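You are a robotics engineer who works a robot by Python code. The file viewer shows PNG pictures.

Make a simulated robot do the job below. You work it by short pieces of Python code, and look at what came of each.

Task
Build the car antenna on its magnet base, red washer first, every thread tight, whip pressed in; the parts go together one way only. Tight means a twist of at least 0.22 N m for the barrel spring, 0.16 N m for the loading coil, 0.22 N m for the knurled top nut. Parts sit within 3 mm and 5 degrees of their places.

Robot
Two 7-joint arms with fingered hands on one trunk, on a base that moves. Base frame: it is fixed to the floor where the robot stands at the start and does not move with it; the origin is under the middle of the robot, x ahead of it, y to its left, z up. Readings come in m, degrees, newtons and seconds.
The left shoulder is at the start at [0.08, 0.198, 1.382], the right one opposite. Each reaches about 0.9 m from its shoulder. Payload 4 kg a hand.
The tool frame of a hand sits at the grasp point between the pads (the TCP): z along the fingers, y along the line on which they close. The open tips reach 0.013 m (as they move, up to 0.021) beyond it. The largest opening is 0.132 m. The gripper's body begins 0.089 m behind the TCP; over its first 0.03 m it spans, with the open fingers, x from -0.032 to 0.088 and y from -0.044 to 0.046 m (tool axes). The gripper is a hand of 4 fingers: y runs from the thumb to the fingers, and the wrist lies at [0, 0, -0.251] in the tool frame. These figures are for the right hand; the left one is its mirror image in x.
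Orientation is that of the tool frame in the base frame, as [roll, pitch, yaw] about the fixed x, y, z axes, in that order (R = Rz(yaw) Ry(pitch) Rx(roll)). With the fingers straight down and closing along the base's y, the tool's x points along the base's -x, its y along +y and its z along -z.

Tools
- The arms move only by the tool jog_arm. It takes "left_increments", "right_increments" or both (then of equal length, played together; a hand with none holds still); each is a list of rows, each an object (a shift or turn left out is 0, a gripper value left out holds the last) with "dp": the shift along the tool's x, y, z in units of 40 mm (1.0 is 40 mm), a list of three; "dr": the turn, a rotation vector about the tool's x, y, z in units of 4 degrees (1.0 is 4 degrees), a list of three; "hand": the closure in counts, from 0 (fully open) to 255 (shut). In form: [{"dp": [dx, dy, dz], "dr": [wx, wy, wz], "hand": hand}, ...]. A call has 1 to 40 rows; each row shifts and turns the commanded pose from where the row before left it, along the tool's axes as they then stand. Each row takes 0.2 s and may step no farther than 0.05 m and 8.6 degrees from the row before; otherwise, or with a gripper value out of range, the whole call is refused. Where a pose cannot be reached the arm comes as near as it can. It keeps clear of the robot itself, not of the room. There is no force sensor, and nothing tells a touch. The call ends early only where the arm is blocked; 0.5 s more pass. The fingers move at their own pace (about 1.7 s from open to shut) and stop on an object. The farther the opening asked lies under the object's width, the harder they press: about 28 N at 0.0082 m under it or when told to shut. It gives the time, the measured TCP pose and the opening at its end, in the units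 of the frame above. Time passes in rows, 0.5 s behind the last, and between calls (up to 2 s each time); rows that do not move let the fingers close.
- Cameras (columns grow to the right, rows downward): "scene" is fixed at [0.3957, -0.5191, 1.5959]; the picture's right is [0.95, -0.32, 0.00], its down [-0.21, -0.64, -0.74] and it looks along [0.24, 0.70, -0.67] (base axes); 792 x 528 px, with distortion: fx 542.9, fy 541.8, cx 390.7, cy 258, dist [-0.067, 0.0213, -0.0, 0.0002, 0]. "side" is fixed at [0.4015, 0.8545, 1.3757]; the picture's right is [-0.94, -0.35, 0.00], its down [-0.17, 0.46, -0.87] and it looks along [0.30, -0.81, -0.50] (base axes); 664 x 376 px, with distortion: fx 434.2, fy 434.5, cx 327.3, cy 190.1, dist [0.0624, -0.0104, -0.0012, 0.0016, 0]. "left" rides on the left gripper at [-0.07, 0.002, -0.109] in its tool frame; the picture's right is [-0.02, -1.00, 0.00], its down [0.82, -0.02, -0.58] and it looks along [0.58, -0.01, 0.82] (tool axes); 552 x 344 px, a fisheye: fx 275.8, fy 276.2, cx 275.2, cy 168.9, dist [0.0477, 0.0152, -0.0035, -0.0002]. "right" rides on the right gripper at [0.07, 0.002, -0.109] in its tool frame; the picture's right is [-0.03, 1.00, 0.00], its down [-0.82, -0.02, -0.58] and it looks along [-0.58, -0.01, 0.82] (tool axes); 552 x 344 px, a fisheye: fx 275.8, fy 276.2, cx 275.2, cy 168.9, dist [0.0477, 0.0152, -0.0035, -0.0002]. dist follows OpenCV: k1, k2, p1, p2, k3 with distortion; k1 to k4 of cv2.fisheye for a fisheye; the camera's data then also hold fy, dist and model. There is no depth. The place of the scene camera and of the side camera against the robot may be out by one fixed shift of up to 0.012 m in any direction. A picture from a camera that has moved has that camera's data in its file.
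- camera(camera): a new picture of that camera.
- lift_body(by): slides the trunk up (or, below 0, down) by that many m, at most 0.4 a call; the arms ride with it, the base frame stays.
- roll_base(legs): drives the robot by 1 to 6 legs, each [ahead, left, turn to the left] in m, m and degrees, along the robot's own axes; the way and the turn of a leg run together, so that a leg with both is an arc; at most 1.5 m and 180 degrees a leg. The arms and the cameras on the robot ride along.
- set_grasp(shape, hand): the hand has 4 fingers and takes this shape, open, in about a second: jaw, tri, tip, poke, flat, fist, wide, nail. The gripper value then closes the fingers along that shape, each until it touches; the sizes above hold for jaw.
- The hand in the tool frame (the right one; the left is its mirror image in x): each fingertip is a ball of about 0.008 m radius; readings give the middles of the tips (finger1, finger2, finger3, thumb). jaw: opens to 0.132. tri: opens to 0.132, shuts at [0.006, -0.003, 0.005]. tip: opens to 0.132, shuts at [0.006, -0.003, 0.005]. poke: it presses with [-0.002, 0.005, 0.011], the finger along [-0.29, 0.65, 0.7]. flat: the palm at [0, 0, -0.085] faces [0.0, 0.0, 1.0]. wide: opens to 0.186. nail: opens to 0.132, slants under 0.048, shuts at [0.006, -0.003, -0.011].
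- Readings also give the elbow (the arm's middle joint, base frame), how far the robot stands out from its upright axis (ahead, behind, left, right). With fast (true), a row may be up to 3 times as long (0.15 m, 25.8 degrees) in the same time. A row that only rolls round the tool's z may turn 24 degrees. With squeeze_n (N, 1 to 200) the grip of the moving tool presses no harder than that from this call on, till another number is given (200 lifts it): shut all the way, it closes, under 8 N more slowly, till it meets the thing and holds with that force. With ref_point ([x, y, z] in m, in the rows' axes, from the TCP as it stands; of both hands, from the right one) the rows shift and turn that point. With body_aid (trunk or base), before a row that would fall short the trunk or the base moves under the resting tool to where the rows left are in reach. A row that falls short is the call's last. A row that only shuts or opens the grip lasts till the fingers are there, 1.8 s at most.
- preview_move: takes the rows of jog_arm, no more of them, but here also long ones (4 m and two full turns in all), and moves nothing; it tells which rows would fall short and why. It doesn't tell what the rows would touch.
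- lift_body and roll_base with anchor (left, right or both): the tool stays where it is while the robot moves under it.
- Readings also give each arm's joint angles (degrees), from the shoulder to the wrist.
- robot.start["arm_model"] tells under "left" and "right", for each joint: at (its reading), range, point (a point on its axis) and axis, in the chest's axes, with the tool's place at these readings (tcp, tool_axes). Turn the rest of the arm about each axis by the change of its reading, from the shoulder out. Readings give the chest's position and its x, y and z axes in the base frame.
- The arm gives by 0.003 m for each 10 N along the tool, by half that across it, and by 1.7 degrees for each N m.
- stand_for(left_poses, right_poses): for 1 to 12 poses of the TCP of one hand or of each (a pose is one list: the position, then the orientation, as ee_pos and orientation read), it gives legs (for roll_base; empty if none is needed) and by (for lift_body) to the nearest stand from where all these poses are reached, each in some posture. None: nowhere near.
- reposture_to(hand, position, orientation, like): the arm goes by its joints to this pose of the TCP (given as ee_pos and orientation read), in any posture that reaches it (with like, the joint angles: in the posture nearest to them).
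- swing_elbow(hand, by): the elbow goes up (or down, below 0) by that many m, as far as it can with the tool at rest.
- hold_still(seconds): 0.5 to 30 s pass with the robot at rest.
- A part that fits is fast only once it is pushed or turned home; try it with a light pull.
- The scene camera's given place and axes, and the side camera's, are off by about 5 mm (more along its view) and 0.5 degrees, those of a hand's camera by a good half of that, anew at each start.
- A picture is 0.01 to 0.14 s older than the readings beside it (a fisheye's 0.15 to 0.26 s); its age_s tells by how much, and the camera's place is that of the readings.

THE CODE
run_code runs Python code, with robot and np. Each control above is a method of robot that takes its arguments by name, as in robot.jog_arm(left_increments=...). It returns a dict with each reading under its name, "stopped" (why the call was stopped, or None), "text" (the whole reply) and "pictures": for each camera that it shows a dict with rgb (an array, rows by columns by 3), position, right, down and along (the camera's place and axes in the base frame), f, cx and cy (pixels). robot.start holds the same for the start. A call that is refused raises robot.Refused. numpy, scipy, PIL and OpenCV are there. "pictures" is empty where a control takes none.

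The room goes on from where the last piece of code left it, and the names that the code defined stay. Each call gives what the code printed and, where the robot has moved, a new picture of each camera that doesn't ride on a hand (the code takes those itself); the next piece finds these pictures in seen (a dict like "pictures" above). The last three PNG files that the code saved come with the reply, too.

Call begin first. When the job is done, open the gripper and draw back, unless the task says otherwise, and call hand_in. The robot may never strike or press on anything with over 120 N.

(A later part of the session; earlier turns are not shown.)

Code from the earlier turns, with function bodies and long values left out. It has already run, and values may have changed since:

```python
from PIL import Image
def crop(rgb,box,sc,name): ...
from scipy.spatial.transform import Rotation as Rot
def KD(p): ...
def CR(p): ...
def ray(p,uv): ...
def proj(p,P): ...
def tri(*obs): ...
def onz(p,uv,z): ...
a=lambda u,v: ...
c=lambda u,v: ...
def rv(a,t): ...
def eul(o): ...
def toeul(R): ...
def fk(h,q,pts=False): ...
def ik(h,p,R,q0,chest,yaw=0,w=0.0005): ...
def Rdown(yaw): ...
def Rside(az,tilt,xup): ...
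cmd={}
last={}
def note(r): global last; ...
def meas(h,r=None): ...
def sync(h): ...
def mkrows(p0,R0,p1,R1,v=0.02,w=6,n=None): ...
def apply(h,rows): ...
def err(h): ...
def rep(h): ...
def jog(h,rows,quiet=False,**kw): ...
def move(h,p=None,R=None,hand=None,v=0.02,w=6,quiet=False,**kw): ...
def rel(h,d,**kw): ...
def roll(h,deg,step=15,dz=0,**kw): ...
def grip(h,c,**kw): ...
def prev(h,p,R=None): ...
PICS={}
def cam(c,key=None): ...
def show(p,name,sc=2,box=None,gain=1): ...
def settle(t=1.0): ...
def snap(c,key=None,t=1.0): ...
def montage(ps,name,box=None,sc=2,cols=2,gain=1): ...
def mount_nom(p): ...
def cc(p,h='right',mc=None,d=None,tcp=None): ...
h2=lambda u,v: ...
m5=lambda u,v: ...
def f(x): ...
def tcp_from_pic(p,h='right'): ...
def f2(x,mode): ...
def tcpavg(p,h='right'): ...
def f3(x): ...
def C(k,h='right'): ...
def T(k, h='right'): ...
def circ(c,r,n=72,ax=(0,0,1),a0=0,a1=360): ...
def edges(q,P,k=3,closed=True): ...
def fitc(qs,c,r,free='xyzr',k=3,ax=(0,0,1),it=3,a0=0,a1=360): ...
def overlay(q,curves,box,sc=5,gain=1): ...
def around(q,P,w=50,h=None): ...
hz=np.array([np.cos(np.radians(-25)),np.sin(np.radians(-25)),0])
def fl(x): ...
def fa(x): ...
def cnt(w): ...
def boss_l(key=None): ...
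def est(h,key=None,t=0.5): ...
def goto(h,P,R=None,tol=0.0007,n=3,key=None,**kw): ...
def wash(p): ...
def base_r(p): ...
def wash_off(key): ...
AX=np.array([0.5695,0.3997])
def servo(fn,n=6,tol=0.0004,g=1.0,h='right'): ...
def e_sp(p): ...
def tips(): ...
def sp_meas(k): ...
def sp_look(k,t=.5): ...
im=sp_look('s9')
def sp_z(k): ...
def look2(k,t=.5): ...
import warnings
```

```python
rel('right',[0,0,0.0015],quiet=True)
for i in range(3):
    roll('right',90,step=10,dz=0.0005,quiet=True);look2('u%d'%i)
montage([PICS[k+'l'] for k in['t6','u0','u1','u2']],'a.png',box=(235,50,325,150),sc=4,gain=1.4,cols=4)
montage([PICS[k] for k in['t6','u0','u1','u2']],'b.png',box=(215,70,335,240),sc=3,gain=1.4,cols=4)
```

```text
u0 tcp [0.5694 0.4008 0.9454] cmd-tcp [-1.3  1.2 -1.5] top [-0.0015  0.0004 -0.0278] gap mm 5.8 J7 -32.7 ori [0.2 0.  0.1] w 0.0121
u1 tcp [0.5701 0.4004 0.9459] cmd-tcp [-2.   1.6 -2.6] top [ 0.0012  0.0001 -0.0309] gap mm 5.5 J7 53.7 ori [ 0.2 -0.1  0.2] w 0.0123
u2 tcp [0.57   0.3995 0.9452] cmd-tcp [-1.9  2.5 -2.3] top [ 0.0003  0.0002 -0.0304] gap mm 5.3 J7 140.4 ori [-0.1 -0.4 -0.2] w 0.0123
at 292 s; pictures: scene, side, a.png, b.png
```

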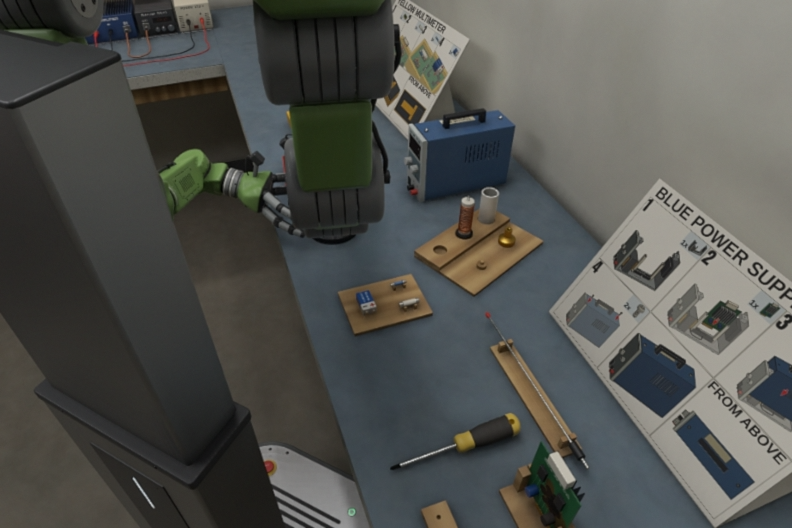

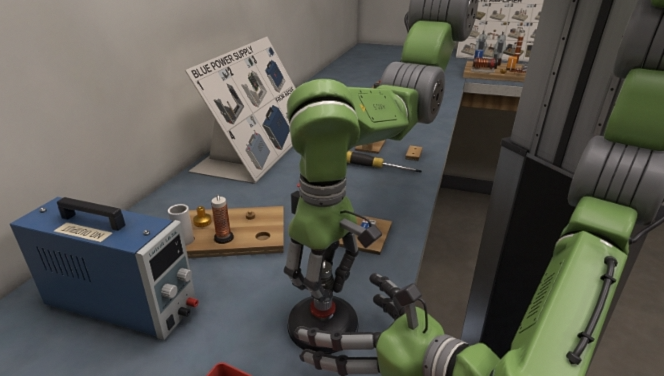

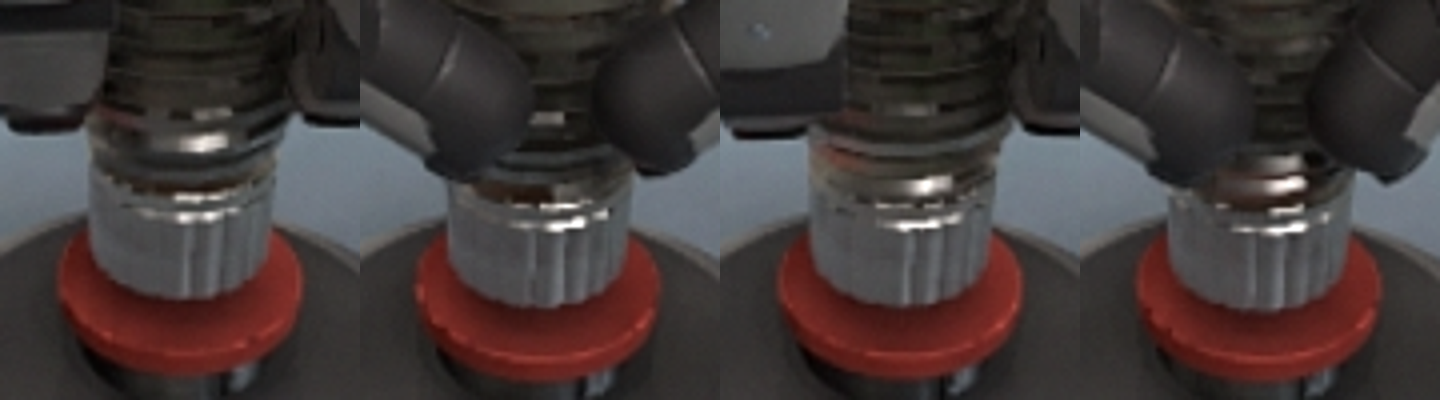

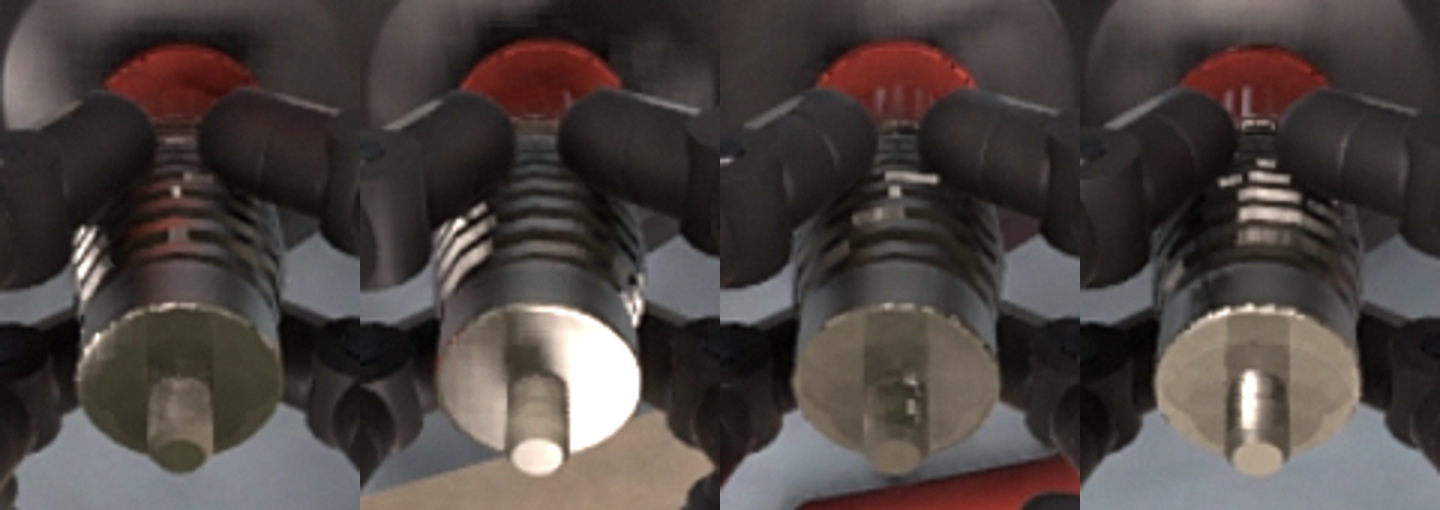

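```python
def redband(k,c0=276,c1=285):
    a=PICS[k+'l']['rgb'].astype(float)[100:160,c0:c1].mean(1);r=a[:,0]-a[:,1];r=r/r.max()
    f=np.interp(np.arange(0,59,.05),np.arange(60),r);i=np.where(f>.4)[0];return round(100+i[0]*.05,2),round(100+i[-1]*.05,2),round((i[-1]-i[0])*.05,2)
for k in['t2','t3','t4','t5','t6','u0','u1','u2']: print(k,redband(k))
def stroke(k,deg=270,opn=0.034,sq=15,dz=0.0011,back=None,zfix=None):
    grip('right',cnt(opn),quiet=True)
    roll('right',-(back or deg),step=20,quiet=True)
    if zfix is not None:
        t=est('right')[0][0];rel('right',[(zfix[0]-t[0])*.7,(zfix[1]-t[1])*.7,zfix[2]-t[2]],quiet=True)
    grip('right',255,squeeze_n=sq,quiet=True);settle(.5)
    roll('right',deg,step=10,dz=dz,quiet=True)
    look2(k);print('    band',redband(k),tips())
stroke('u3',zfix=[.5697,.400,.9452])
stroke('u4',zfix=[.5697,.400,.9441])
montage([PICS[k+'l'] for k in['u1','u2','u3','u4']],'a.png',box=(235,50,325,150),sc=4,gain=1.4,cols=4)
```

```text
t2 (np.float64(123.05), np.float64(143.2), np.float64(20.15))
t3 (np.float64(123.55), np.float64(143.3), np.float64(19.75))
t4 (np.float64(124.8), np.float64(143.55), np.float64(18.75))
t5 (np.float64(125.0), np.float64(143.75), np.float64(18.75))
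t6 (np.float64(124.95), np.float64(143.55), np.float64(18.6))
u0 (np.float64(127.3), np.float64(144.95), np.float64(17.65))
u1 (np.float64(126.95), np.float64(144.4), np.float64(17.45))
u2 (np.float64(128.2), np.float64(144.95), np.float64(16.75))
u3 tcp [0.5693 0.3999 0.9452] cmd-tcp [-1.6  2.5  1. ] top [ 0.0003  0.0014 -0.0293] gap mm 4.4 J7 140.0 ori [ 0.1 -0.1  0. ] w 0.0104
    band (np.float64(128.9), np.float64(144.7), np.float64(15.8)) ('w', 0.0104, 'y', [0.0121, 0.0121, -0.0111, -0.0102], 'z', [0.0039, 0.0041, 0.0032, 0.0034])
u4 tcp [0.5693 0.3993 0.9431] cmd-tcp [-0.9  3.2  0.5] top [ 0.0009 -0.0008 -0.03  ] gap mm 3.0 J7 140.8 ori [ 0.3 -0.1  0.3] w 0.0096
    band (np.float64(129.4), np.float64(144.75), np.float64(15.35)) ('w', 0.0096, 'y', [0.0116, 0.0097, -0.0115, -0.0122], 'z', [0.0034, 0.0042, 0.0041, 0.0048])
at 322 s; pictures: scene, side, a.png
```

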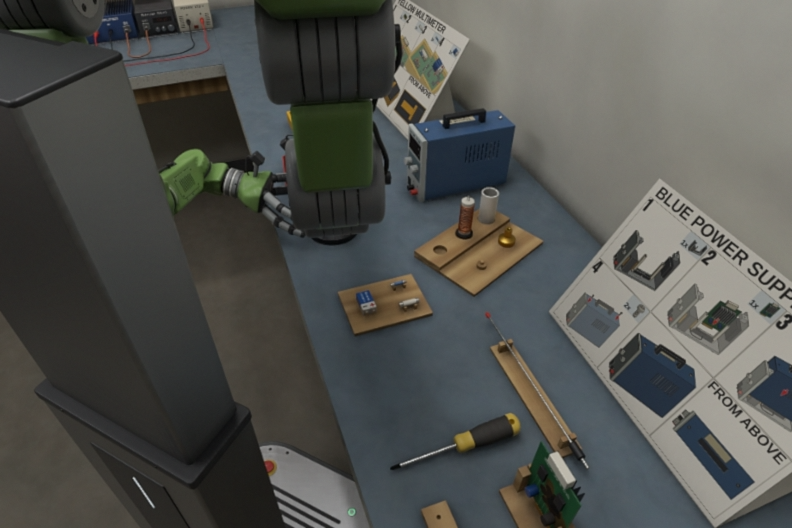

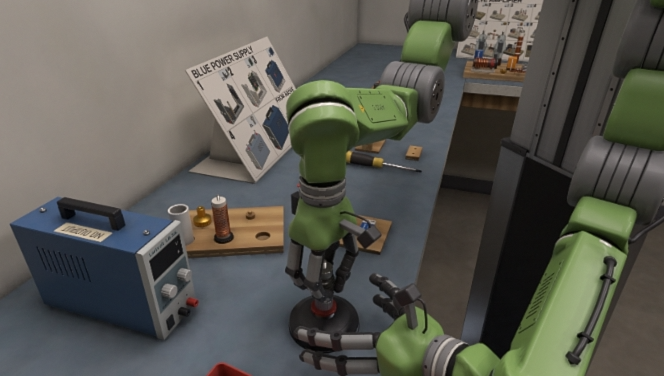

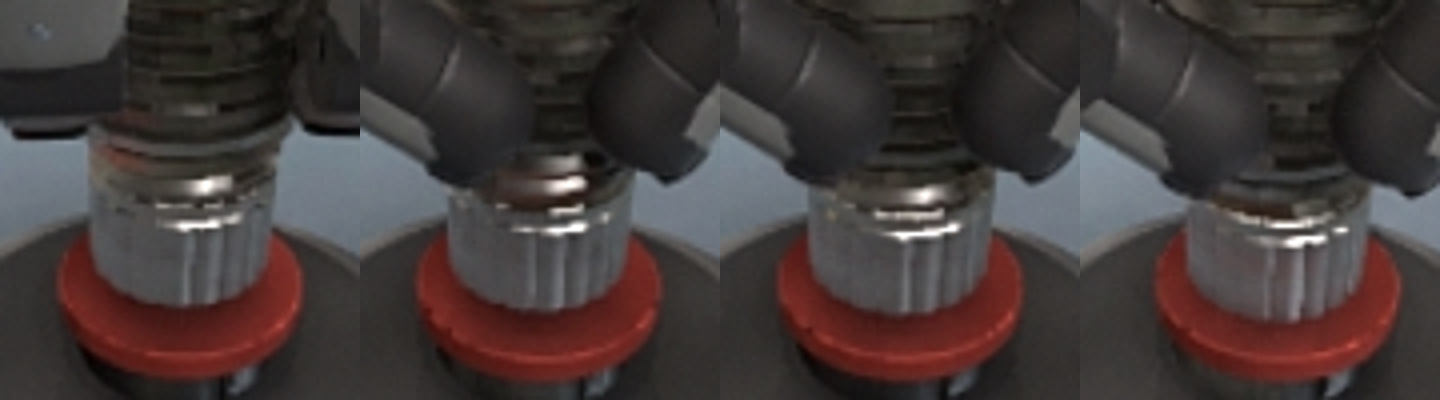

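```python
grip('right',cnt(.04),quiet=True)
rel('right',[0,0,0.065],v=0.01,quiet=True)
roll('right',-90,step=20,quiet=True)
def base_l(key=None):
    p=snap('left',key,.5);q=C(p,'left')
    b=fitc([q],np.r_[AX,.8715],.0538,'xy',k=8,a0=-130,a1=80)
    return b
b=base_l('l9');print(b)
p=snap('right','v0');print(fitc([C(p)],np.r_[b[0][:2],.973],.0131,'xyz',k=6),fitc([C(p)],np.r_[b[0][:2],.8711],.0537,'xy',k=6))
AXb=np.array([0.5688,0.3985])
move('left',np.r_[AXb,0.893]-0.05*hz,v=0.008,quiet=True)
move('left',np.r_[AXb,0.8885]-0.0135*hz,v=0.006)
p=snap('left','l10');show(p,'a.png');show(PICS['v0'],'b.png')
```

```text
(array([0.5684, 0.3972, 0.8715, 0.0538]), 0.25, 61)
(array([0.5689, 0.4001, 0.9686, 0.0131]), 0.23, 72) (array([0.5683, 0.3984, 0.8711, 0.0537]), 0.24, 62)
left pos [0.5556 0.4037 0.8891] ori [179.5, 75.2, 154.5] err mm [-1.  -0.5  0.6] deg [-0.02 -0.2   0.13] w 0.132 q [  20.  -12.   21.   59.  108. -102.   10.] t 331.9
at 333 s; pictures: scene, side, a.png, b.png
```

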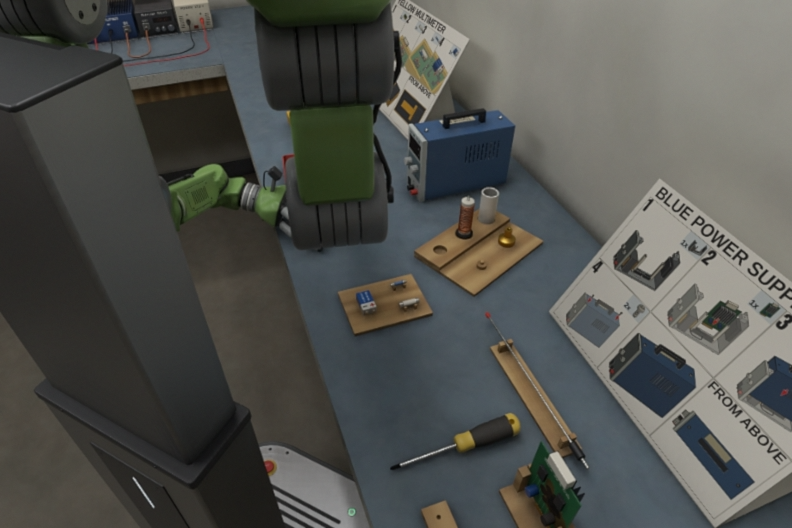

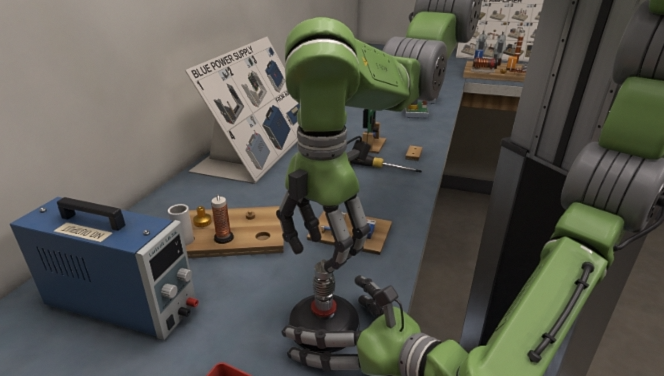

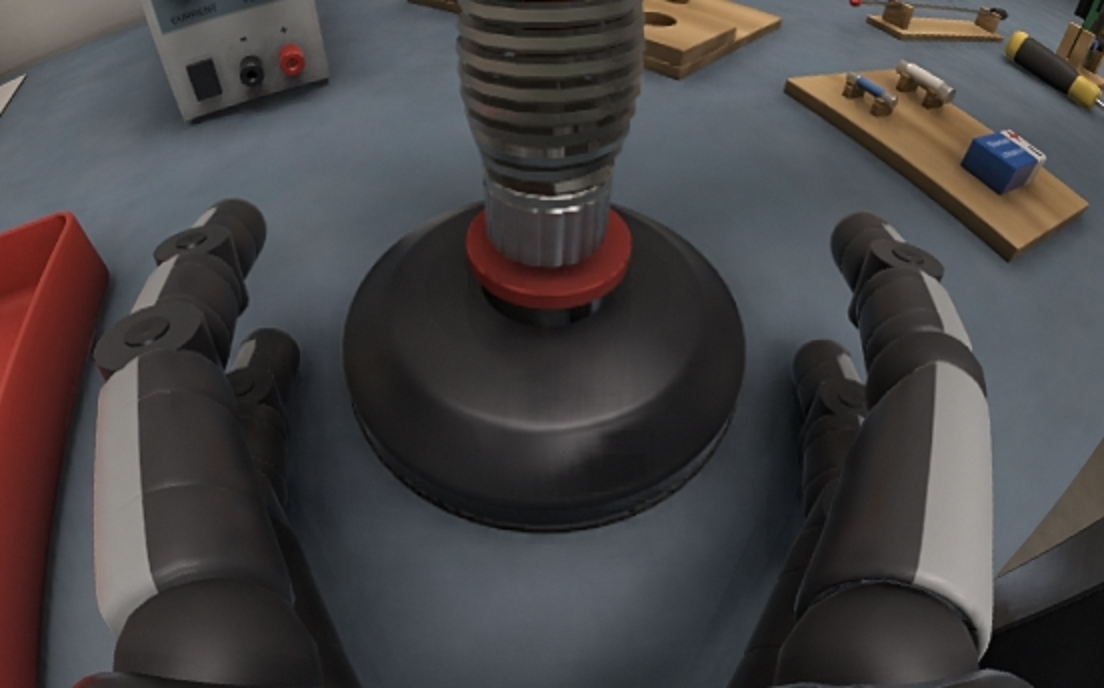

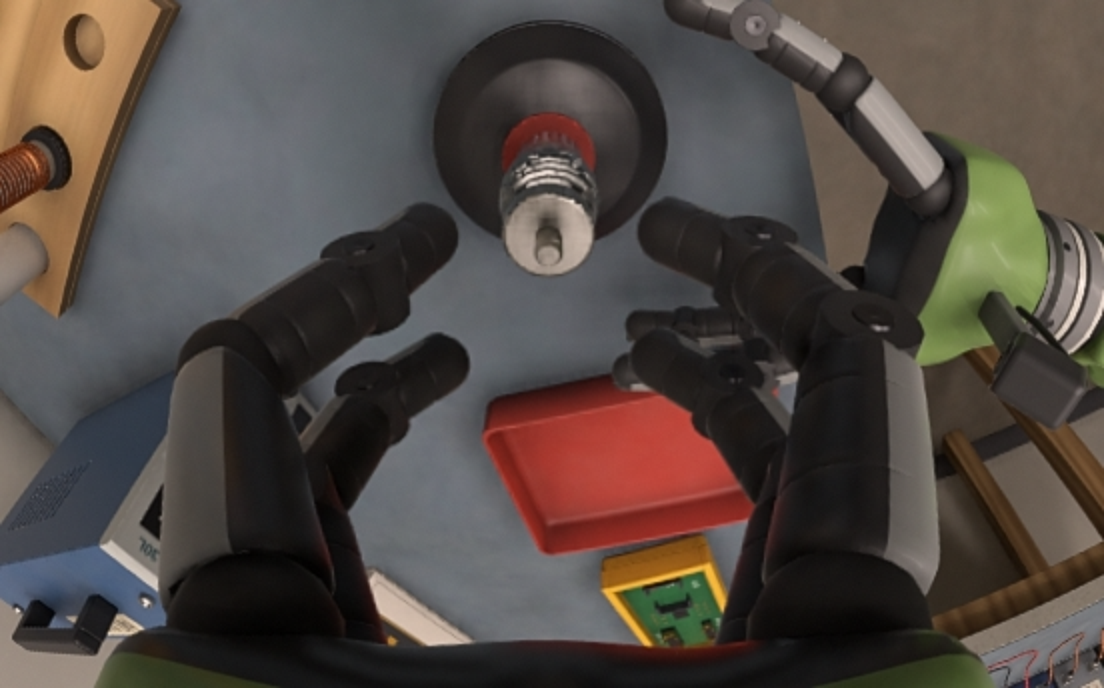

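```python
grip('left',cnt(0.112),quiet=True)
grip('left',cnt(0.090),squeeze_n=20,quiet=True);p=snap('left','l11',1.5);print(last['left_fingertips'],last['left_width']);rep('left')
print(base_l('l11'))
p=snap('right','v1');x=fitc([C(p)],np.r_[AXb,.973],.0131,'xyz',k=6);print(x,fitc([C(p)],np.r_[AXb,.8711],.0537,'xy',k=6))
t,R=tcpavg(PICS['l11'],'left');cpos=C('l11','left')['position'];print(cpos)
Image.fromarray(overlay(C(p),[circ(x[0][:3],.0131,36),circ(np.r_[AXb,.985],.07,120),circ(np.r_[AXb,.985],.085,120),cpos[None]],(200,0,552,300),3.5,1.3)).save('b.png')
show(PICS['l11'],'a.png')
```

```text
[[-0.0175, 0.0513, 0.0064], [0.0184, 0.0562, 0.0052], [0.0183, -0.056, 0.0047], [-0.0187, -0.0536, 0.006]] 0.0933
left pos [0.5551 0.4038 0.8887] ori [179.5, 75.2, 154.7] err mm [-1.5 -0.4  0.2] deg [-0.21 -0.2   0.08] w 0.0933 q [  21.  -12.   21.   59.  108. -102.   10.] t 338.2
(array([0.5708, 0.3964, 0.8715, 0.0538]), 0.02, 60)
(array([0.5692, 0.3998, 0.9692, 0.0131]), 0.21, 72) (array([0.5688, 0.3983, 0.8711, 0.0537]), 0.26, 61)
[0.4799 0.4401 0.9796]
at 340 s; pictures: scene, side, b.png, a.png
```

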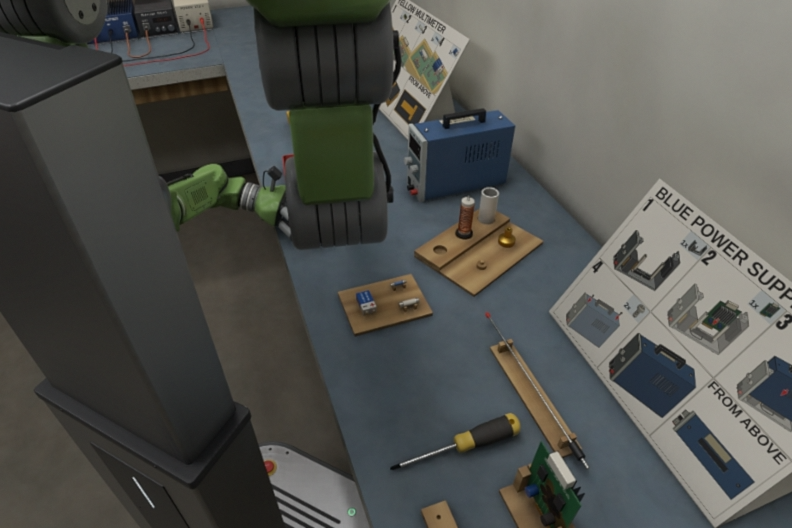

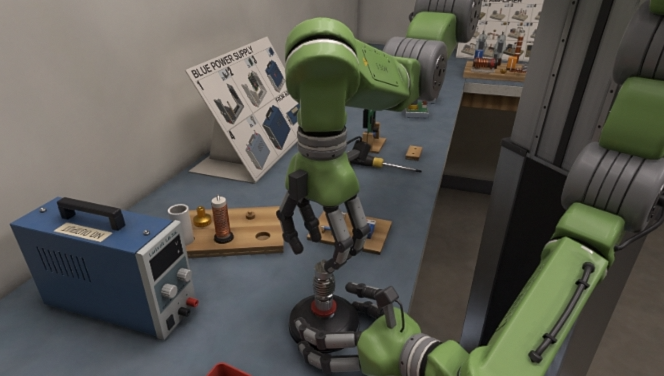

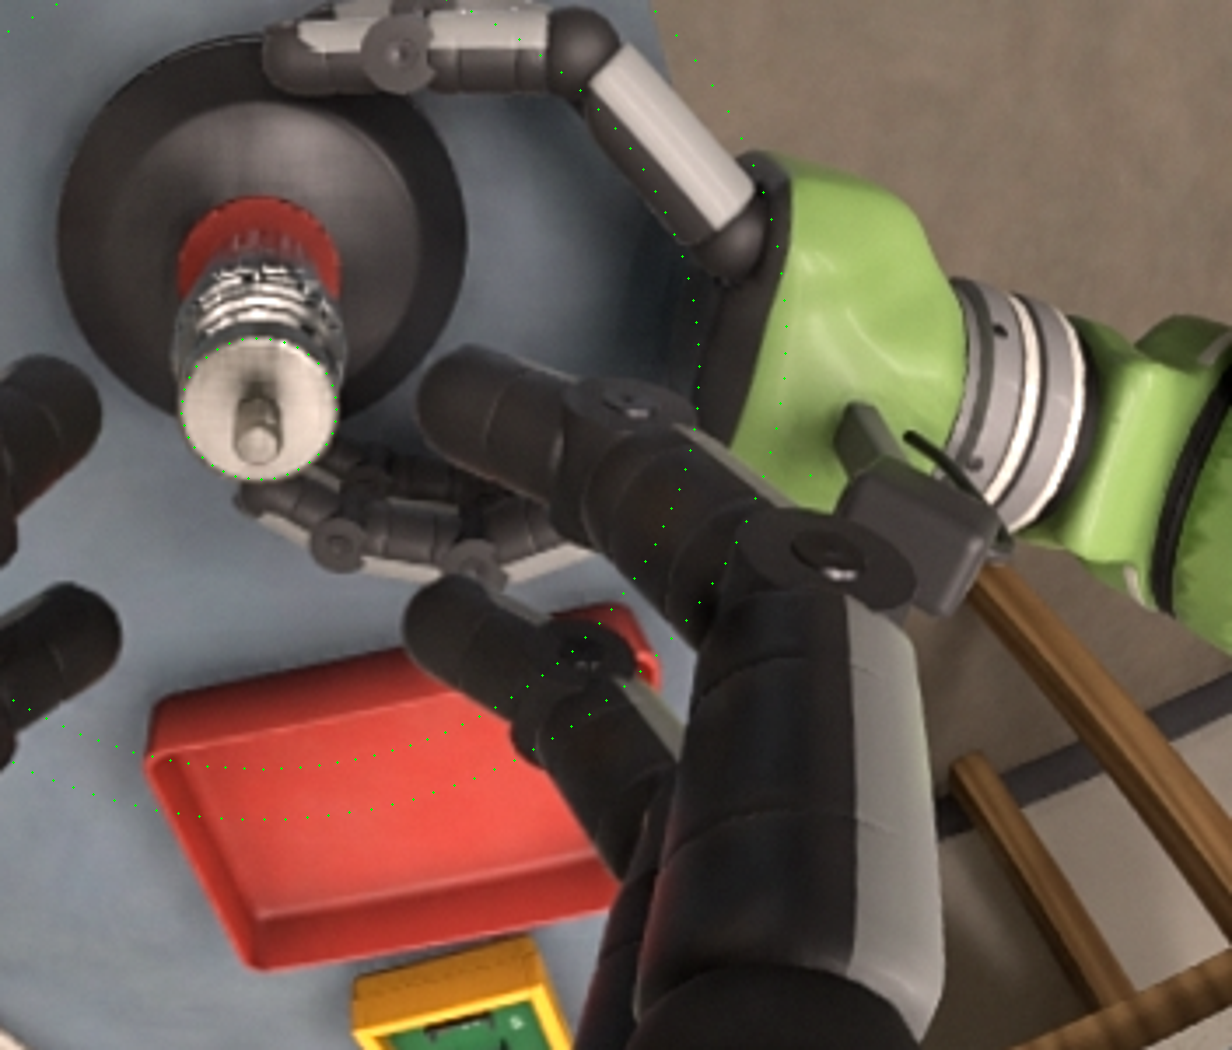

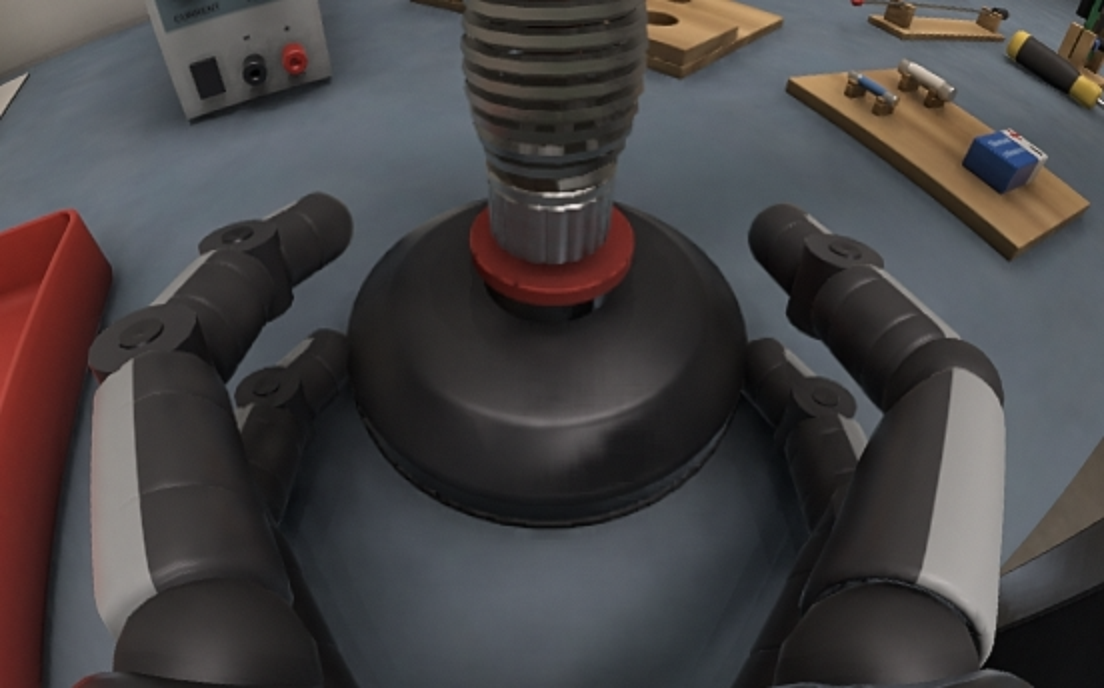

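```python
AX=np.array([0.5693,0.3999])
def redband(k,c0=271,c1=281):
    a=PICS[k+'l']['rgb'].astype(float)[110:170,c0:c1].mean(1);r=a[:,0]-a[:,1];r=r/r.max()
    f=np.interp(np.arange(0,59,.05),np.arange(60),r);i=np.where(f>.4)[0];return float(round(110+i[0]*.05,2)),float(round(110+i[-1]*.05,2)),float(round((i[-1]-i[0])*.05,2))
def look3(k,t=.5):
    r0=err('right')[1][2]
    p=snap('right',k,t);pl=cam('left',k+'l');tt,R=tcpavg(p)
    rp=np.degrees(Rot.from_matrix(cmd['right'][1].T@tcp_from_pic(p)[1]).as_rotvec())[2]
    a=np.array(last['right_fingertips'])[:,1]*1000
    print(k,'tcp',tt,'c-t',((cmd['right'][0]-tt)*1000).round(1),'J7',last['right_joint angles'][6],'twist %.2f %.2f %.2f'%(r0,err('right')[1][2],rp),'y',a.round(1),'w',last['right_width'],'band',redband(k),'L',np.array(last['left_fingertips'])[1:3,1],err('left')[1].round(2))
roll('right',-180,step=20,quiet=True)
p=goto('right',np.r_[AX,0.9435],v=0.008,n=2)
grip('right',255,squeeze_n=15,quiet=True);look3('x0',1)
for i in range(1,7):
    roll('right',45,step=7.5,dz=0.0002,quiet=True);look3('x%d'%i)
montage([PICS['x%dl'%i] for i in range(7)],'a.png',box=(220,20,330,170),sc=3.2,gain=1.6,cols=4)
```

```text
right at [0.5692 0.4003 0.9436] err [-0.1  0.4  0.1] off [-1.7  2.5 -1.2] tries 1 tilt [-0.12 -0.09  0.03] q [ -35.   -7.   71.   28.  143.  112. -116.]
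x0 tcp [0.5692 0.4003 0.9436] c-t [-1.7  2.5 -1.2] J7 -116.4 twist -0.00 -0.00 0.05 y [  7.   17.7 -14.9  -3.9] w 0.0072 band (131.4, 151.45, 20.05) L [ 0.056  -0.0545] [0.2  0.1  0.03]
x1 tcp [0.5707 0.3998 0.943 ] c-t [-3.2  2.9 -0.8] J7 -73.3 twist 0.00 0.10 0.09 y [  7.   17.7 -12.4  -4.2] w 0.0069 band (131.8, 150.85, 19.05) L [ 0.056  -0.0545] [0.19 0.1  0.1 ]
x2 tcp [0.5713 0.3989 0.9442] c-t [-3.8  3.9 -2.2] J7 -30.3 twist 0.00 0.00 -0.02 y [  6.7  18.2 -12.4  -4.2] w 0.007 band (132.35, 151.8, 19.45) L [ 0.056  -0.0545] [ 0.01  0.1  -0.05]
x3 tcp [0.5709 0.398  0.9446] c-t [-3.3  4.8 -2.8] J7 13.6 twist 0.00 0.40 0.22 y [  7.3  17.  -13.4  -4.2] w 0.0074 band (132.95, 152.35, 19.4) L [ 0.056  -0.0545] [-0.15  0.1  -0.39]
x4 tcp [0.5701 0.3975 0.9427] c-t [-2.6  5.3 -1.1] J7 56.5 twist 0.20 0.10 0.16 y [  6.3  15.9 -14.5  -4.6] w 0.0073 band (132.25, 151.5, 19.25) L [ 0.056  -0.0542] [-0.03  0.09 -0.49]
x5 tcp [0.5692 0.3963 0.9427] c-t [-1.7  6.4 -1.3] J7 99.7 twist -0.10 0.30 0.30 y [  6.3  15.9 -14.5  -4.6] w 0.0072 band (131.8, 150.3, 18.5) L [ 0.056  -0.0542] [-0.15  0.2  -0.39]
x6 tcp [0.5687 0.3982 0.9421] c-t [-1.2  4.5 -0.9] J7 143.7 twist 0.00 0.30 0.16 y [  6.3  15.9 -14.5  -4.6] w 0.0072 band (131.85, 149.8, 17.95) L [ 0.056  -0.0542] [-0.17  0.1  -0.21]
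at 362 s; pictures: scene, side, a.png
```

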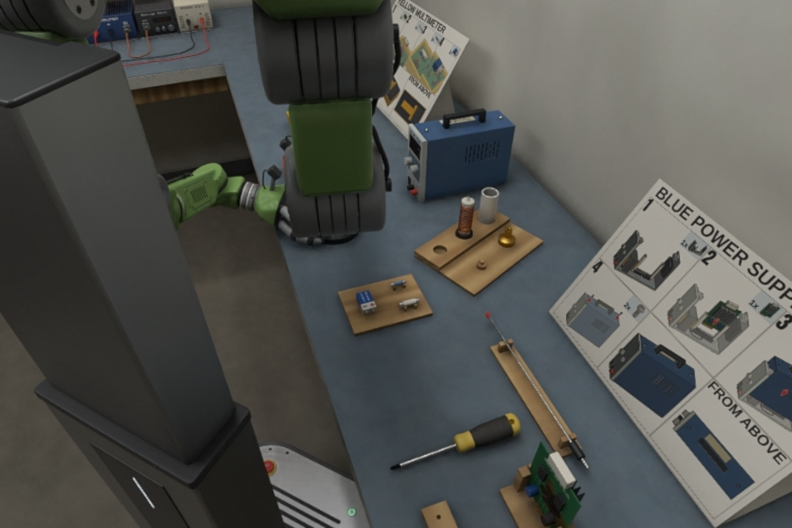

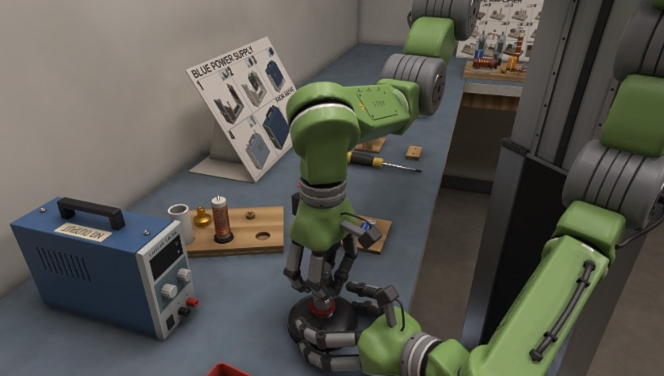

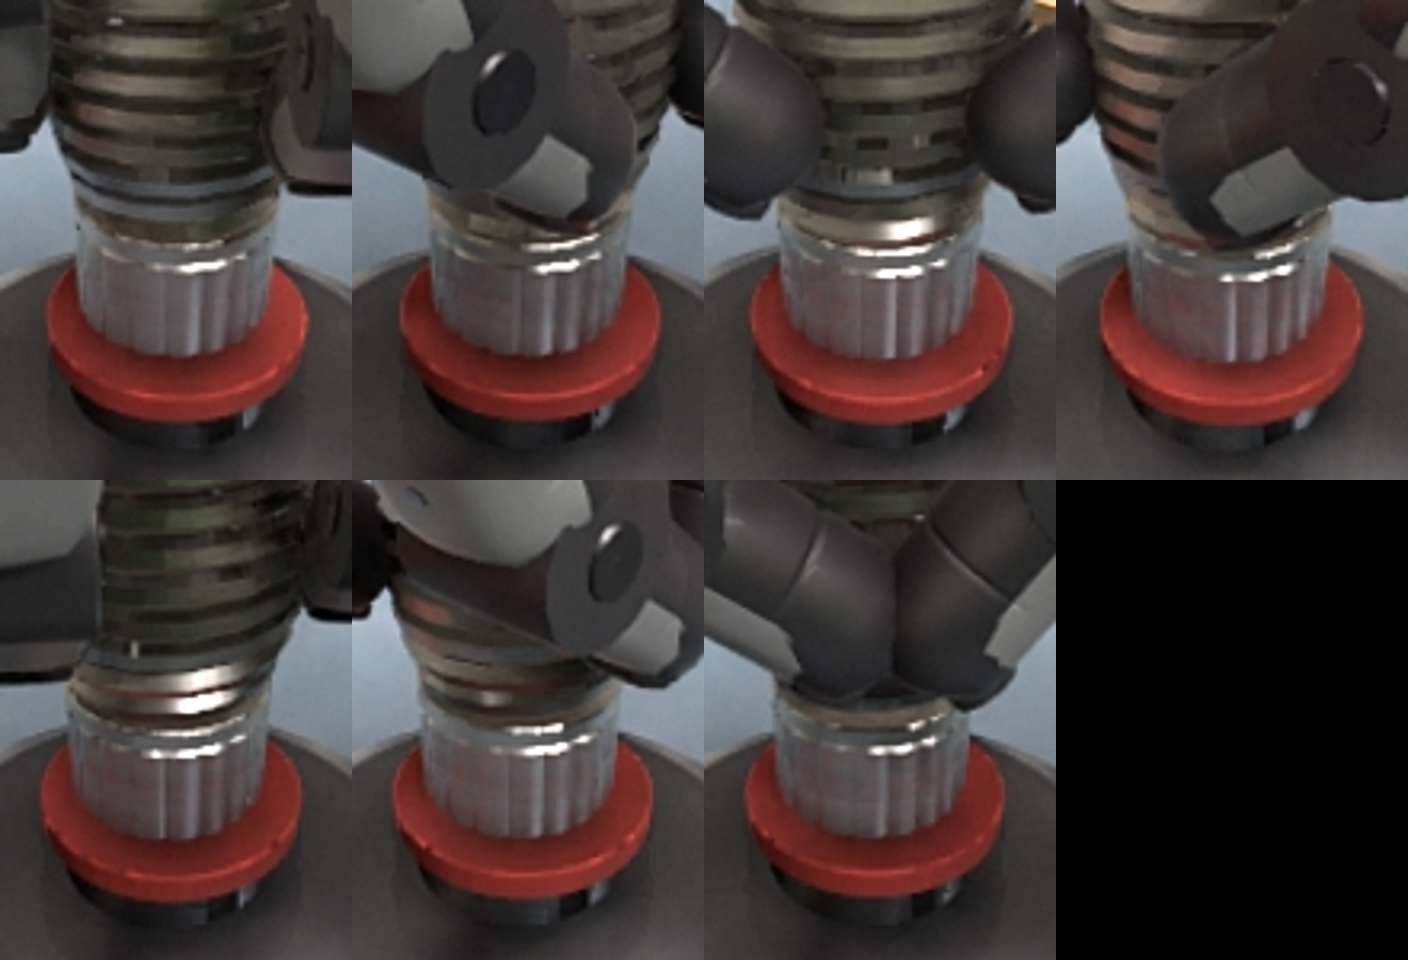

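```python
def lat_meas(ztop,r,key=None):
    p=snap('right',key,.5);t,R=tcpavg(p)
    x=fitc([C(p)],np.r_[AX,ztop],r,'xyr',k=6)[0]
    return R[:2,1],R[:2,1]@x[:2],x,t
def find_axis(ms):
    A=np.array([m[0] for m in ms]);b=np.array([m[1] for m in ms]);c=np.linalg.lstsq(A,b,rcond=None)[0]
    print('axis',c,'single fits',[m[2].round(4).tolist() for m in ms]);return c
grip('right',cnt(.036),quiet=True,squeeze_n=200)
ms=[lat_meas(.9718,.013)]
for i in range(3):
    roll('right',-90,step=20,quiet=True);ms.append(lat_meas(.9718,.013))
AX=find_axis(ms)
p=goto('right',np.r_[AX,0.9425],n=3,tol=0.0005)
grip('right',238,quiet=True);look3('x0',1)
```

```text
axis [0.5696 0.3978] single fits [[0.5703, 0.3977, 0.9718, 0.0124], [0.5703, 0.3965, 0.9718, 0.0133], [0.5709, 0.3971, 0.9718, 0.0128], [0.5692, 0.4003, 0.9718, 0.0124]]
right at [0.57   0.3977 0.9418] err [ 0.5 -0.1 -0.7] off [-1.1  1.8 -2.3] tries 3 tilt [-0.15 -0.19  0.19] q [ -35.   -8.   70.   30.  143.  112. -117.]
x0 tcp [0.5708 0.3972 0.9403] c-t [-1.8  2.3 -0.8] J7 -117.0 twist -0.20 -0.20 -0.31 y [ 12.   11.1  -9.9 -10.8] w 0.0138 band (131.6, 149.5, 17.9) L [ 0.056  -0.0542] [-0.    0.1   0.03]
at 376 s; pictures: scene, side
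```

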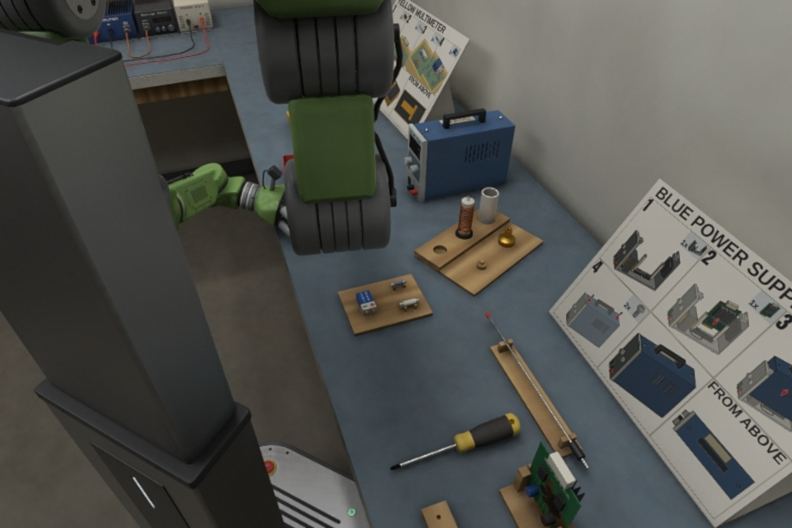

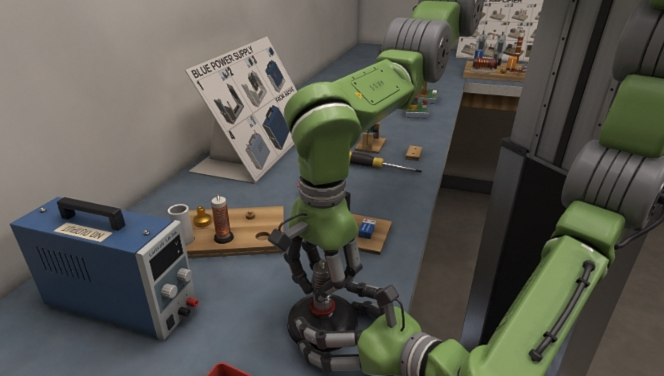

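```python
def twist(k):
    p=PICS[k];a=np.degrees(Rot.from_matrix(p['cmd'][1].T@tcpavg(p)[1]).as_rotvec())[2];return a
for i in range(1,10):
    roll('right',30,step=6,dz=0.00013,quiet=True);look3('x%d'%i)
    if twist('x%d'%i)<-0.55: break
n=i
montage([PICS['x%dl'%i] for i in range(n+1)],'a.png',box=(220,40,330,170),sc=2.6,gain=1.6,cols=5)
montage([PICS['x%d'%i] for i in range(n+1)],'b.png',box=(220,80,330,220),sc=2.6,gain=1.6,cols=5)
```

```text
x1 tcp [0.5707 0.3983 0.9407] c-t [-1.8  1.2 -1.4] J7 -87.8 twist 0.00 0.10 0.10 y [ 12.   11.1  -9.9 -10.8] w 0.0137 band (131.5, 149.6, 18.1) L [ 0.056  -0.0542] [-0.2  0.2  0. ]
x2 tcp [0.5705 0.3983 0.9401] c-t [-1.6  1.1 -0.8] J7 -58.6 twist 0.10 0.10 0.10 y [ 12.   11.1  -9.9 -10.8] w 0.0143 band (131.15, 149.35, 18.2) L [ 0.056  -0.0542] [-0.1   0.1   0.03]
x3 tcp [0.5715 0.3981 0.9399] c-t [-2.6  1.3 -0.8] J7 -30.0 twist 0.00 0.00 -0.03 y [ 12.   11.1  -9.9 -10.8] w 0.0144 band (131.75, 149.05, 17.3) L [ 0.056  -0.0542] [-0.1  0.1  0. ]
x4 tcp [0.5714 0.3978 0.9396] c-t [-2.5  1.6 -0.6] J7 -1.0 twist 0.10 0.00 0.10 y [ 12.   10.7  -9.9 -10.8] w 0.0143 band (131.4, 149.25, 17.85) L [ 0.056  -0.0542] [-0.1   0.1   0.03]
x5 tcp [0.5712 0.3981 0.9397] c-t [-2.3  1.4 -0.8] J7 27.5 twist -0.00 -0.00 0.04 y [ 12.    9.4 -10.9 -11.9] w 0.0144 band (131.75, 149.05, 17.3) L [ 0.056  -0.0542] [ 0.   0.1 -0. ]
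x6 tcp [0.5714 0.3982 0.9402] c-t [-2.4  1.2 -1.5] J7 57.1 twist 0.10 0.10 0.09 y [ 10.7   9.4 -10.9 -12.2] w 0.0145 band (131.65, 148.85, 17.2) L [ 0.056  -0.0542] [0.1  0.1  0.03]
x7 tcp [0.5719 0.3973 0.941 ] c-t [-2.9  2.1 -2.4] J7 85.8 twist -0.00 -0.00 0.05 y [ 10.6   9.8 -10.9 -12.2] w 0.0141 band (131.5, 148.65, 17.15) L [ 0.0546 -0.0542] [0.29 0.   0.05]
x8 tcp [0.5715 0.397  0.9409] c-t [-2.6  2.4 -2.5] J7 114.5 twist 0.00 0.00 0.00 y [ 10.6   9.9 -10.9 -12.2] w 0.0142 band (131.35, 148.55, 17.2) L [ 0.0546 -0.0542] [0.09 0.1  0.05]
x9 tcp [0.5719 0.3958 0.9407] c-t [-2.9  3.7 -2.4] J7 143.3 twist 0.20 0.20 0.05 y [ 10.6   9.7 -10.9 -12.2] w 0.0142 band (132.0, 148.55, 16.55) L [ 0.0546 -0.0542] [-0.01  0.1   0.1 ]
at 394 s; pictures: scene, side, a.png, b.png
```

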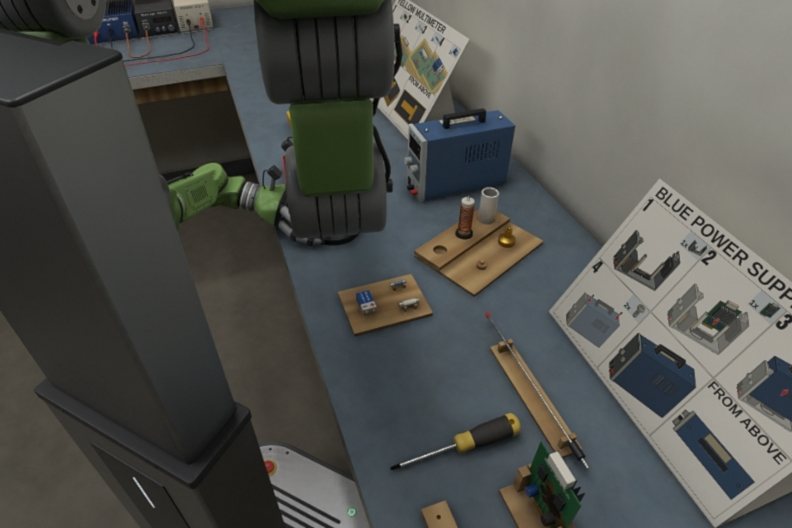

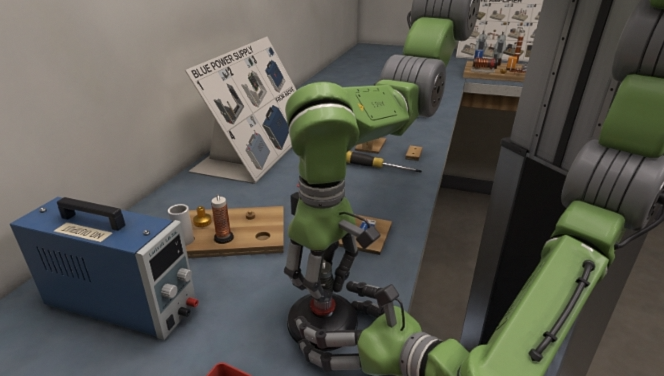

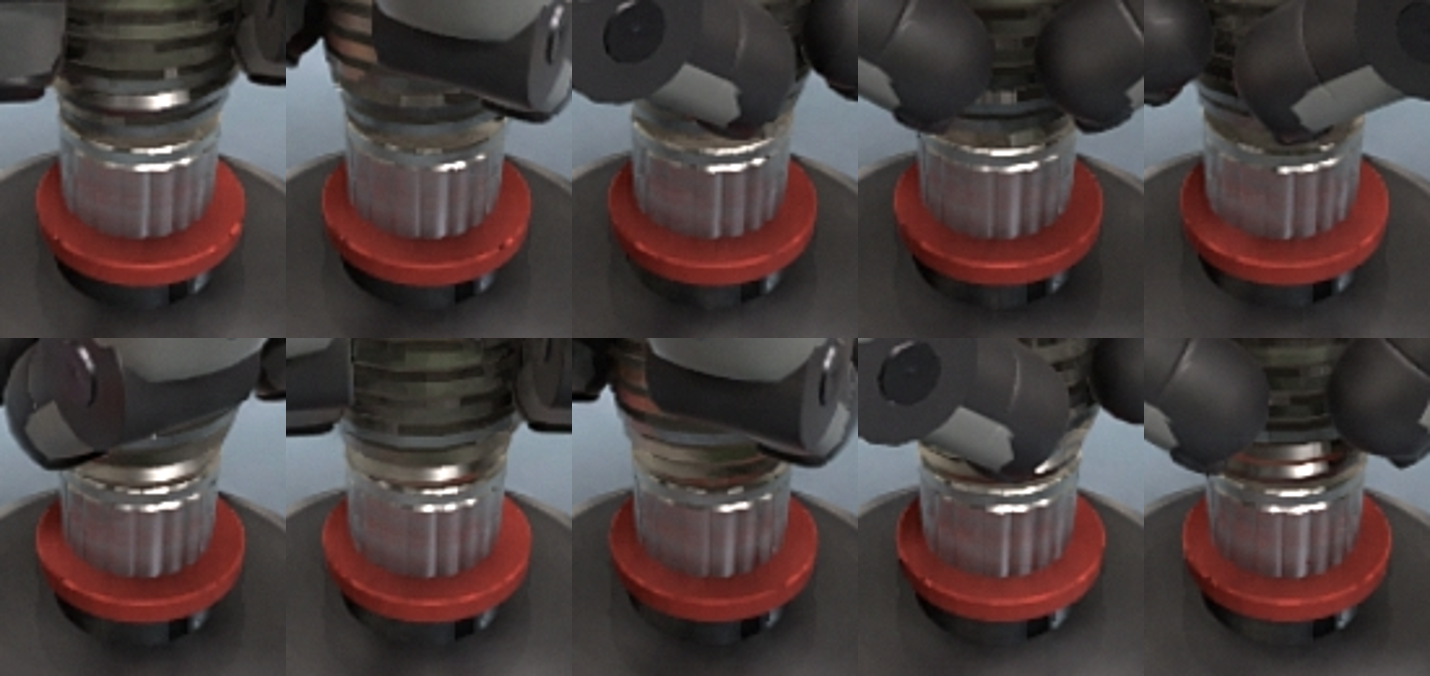

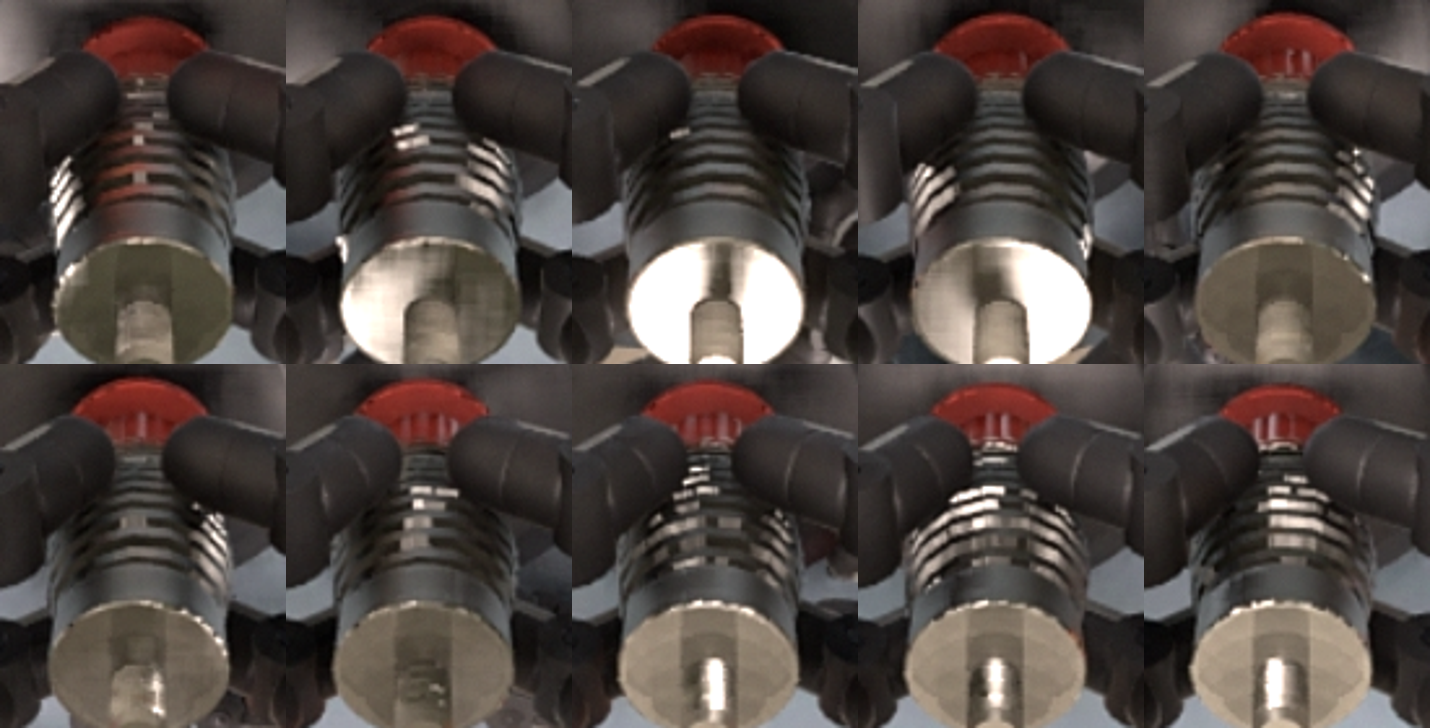

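```python
def regrip(z,ztop,r,close,back=270,opn=.036,n=3):
    global AX
    grip('right',cnt(opn),quiet=True)
    ms=[lat_meas(ztop,r)]
    for i in range(n):
        roll('right',-back/n,step=20,quiet=True);ms.append(lat_meas(ztop,r))
    AX=(find_axis(ms)*2+AX)/3
    goto('right',np.r_[AX,z],n=2,tol=0.0006)
    grip('right',close,quiet=True);look3('x0',1)
def turn(n,deg=30,pitch=.0015,lim=-0.5,step=6):
    for i in range(1,n+1):
        roll('right',deg,step=step,dz=pitch*deg/360,quiet=True);look3('x%d'%i)
        if twist('x%d'%i)<lim: break
    return i
def mont(n,boxl=(220,40,330,170),boxr=(220,80,330,220)):
    montage([PICS['x%dl'%i] for i in range(n+1)],'a.png',box=boxl,sc=2.6,gain=1.6,cols=5)
    montage([PICS['x%d'%i] for i in range(n+1)],'b.png',box=boxr,sc=2.6,gain=1.6,cols=5)
AX=np.array([.5702,.3977])
regrip(.9405,.9707,.013,238)
n=turn(9);mont(n)
```

```text
axis [0.5702 0.3966] single fits [[0.5711, 0.3965, 0.9707, 0.0124], [0.5716, 0.3954, 0.9707, 0.0133], [0.5714, 0.3958, 0.9707, 0.0128], [0.5693, 0.3992, 0.9707, 0.013]]
right at [0.5705 0.3974 0.94  ] err [ 0.3  0.5 -0.5] off [-1.7  1.1 -3.7] tries 2 tilt [-0.18 -0.35 -0.14] q [ -35.   -8.   71.   29.  143.  111. -116.]
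x0 tcp [0.5716 0.3953 0.9385] c-t [-2.8  3.2 -2.2] J7 -116.1 twist 0.20 0.20 0.17 y [ 11.4  10.5 -11.   -7.1] w 0.0153 band (131.1, 147.95, 16.85) L [ 0.0546 -0.0542] [-0.01  0.1   0.08]
x1 tcp [0.5718 0.3956 0.9387] c-t [-3.   2.8 -2.6] J7 -87.6 twist -0.10 -0.10 -0.02 y [ 11.4  10.5 -11.   -7.1] w 0.015 band (131.35, 148.2, 16.85) L [ 0.0546 -0.0542] [0.18 0.1  0.13]
x2 tcp [0.5717 0.3947 0.9379] c-t [-2.9  3.8 -1.9] J7 -58.9 twist 0.00 0.00 -0.07 y [ 11.4  10.5 -11.   -5.8] w 0.0149 band (131.25, 148.05, 16.8) L [ 0.0546 -0.0542] [0.18 0.1  0.13]
x3 tcp [0.572  0.3949 0.9392] c-t [-3.1  3.6 -3.4] J7 -30.7 twist -0.60 -0.60 -0.48 y [ 10.3  10.5 -11.4  -7.5] w 0.0154 band (131.45, 147.9, 16.45) L [ 0.0546 -0.0542] [0.48 0.2  0.18]
at 412 s; pictures: scene, side, a.png, b.png
```

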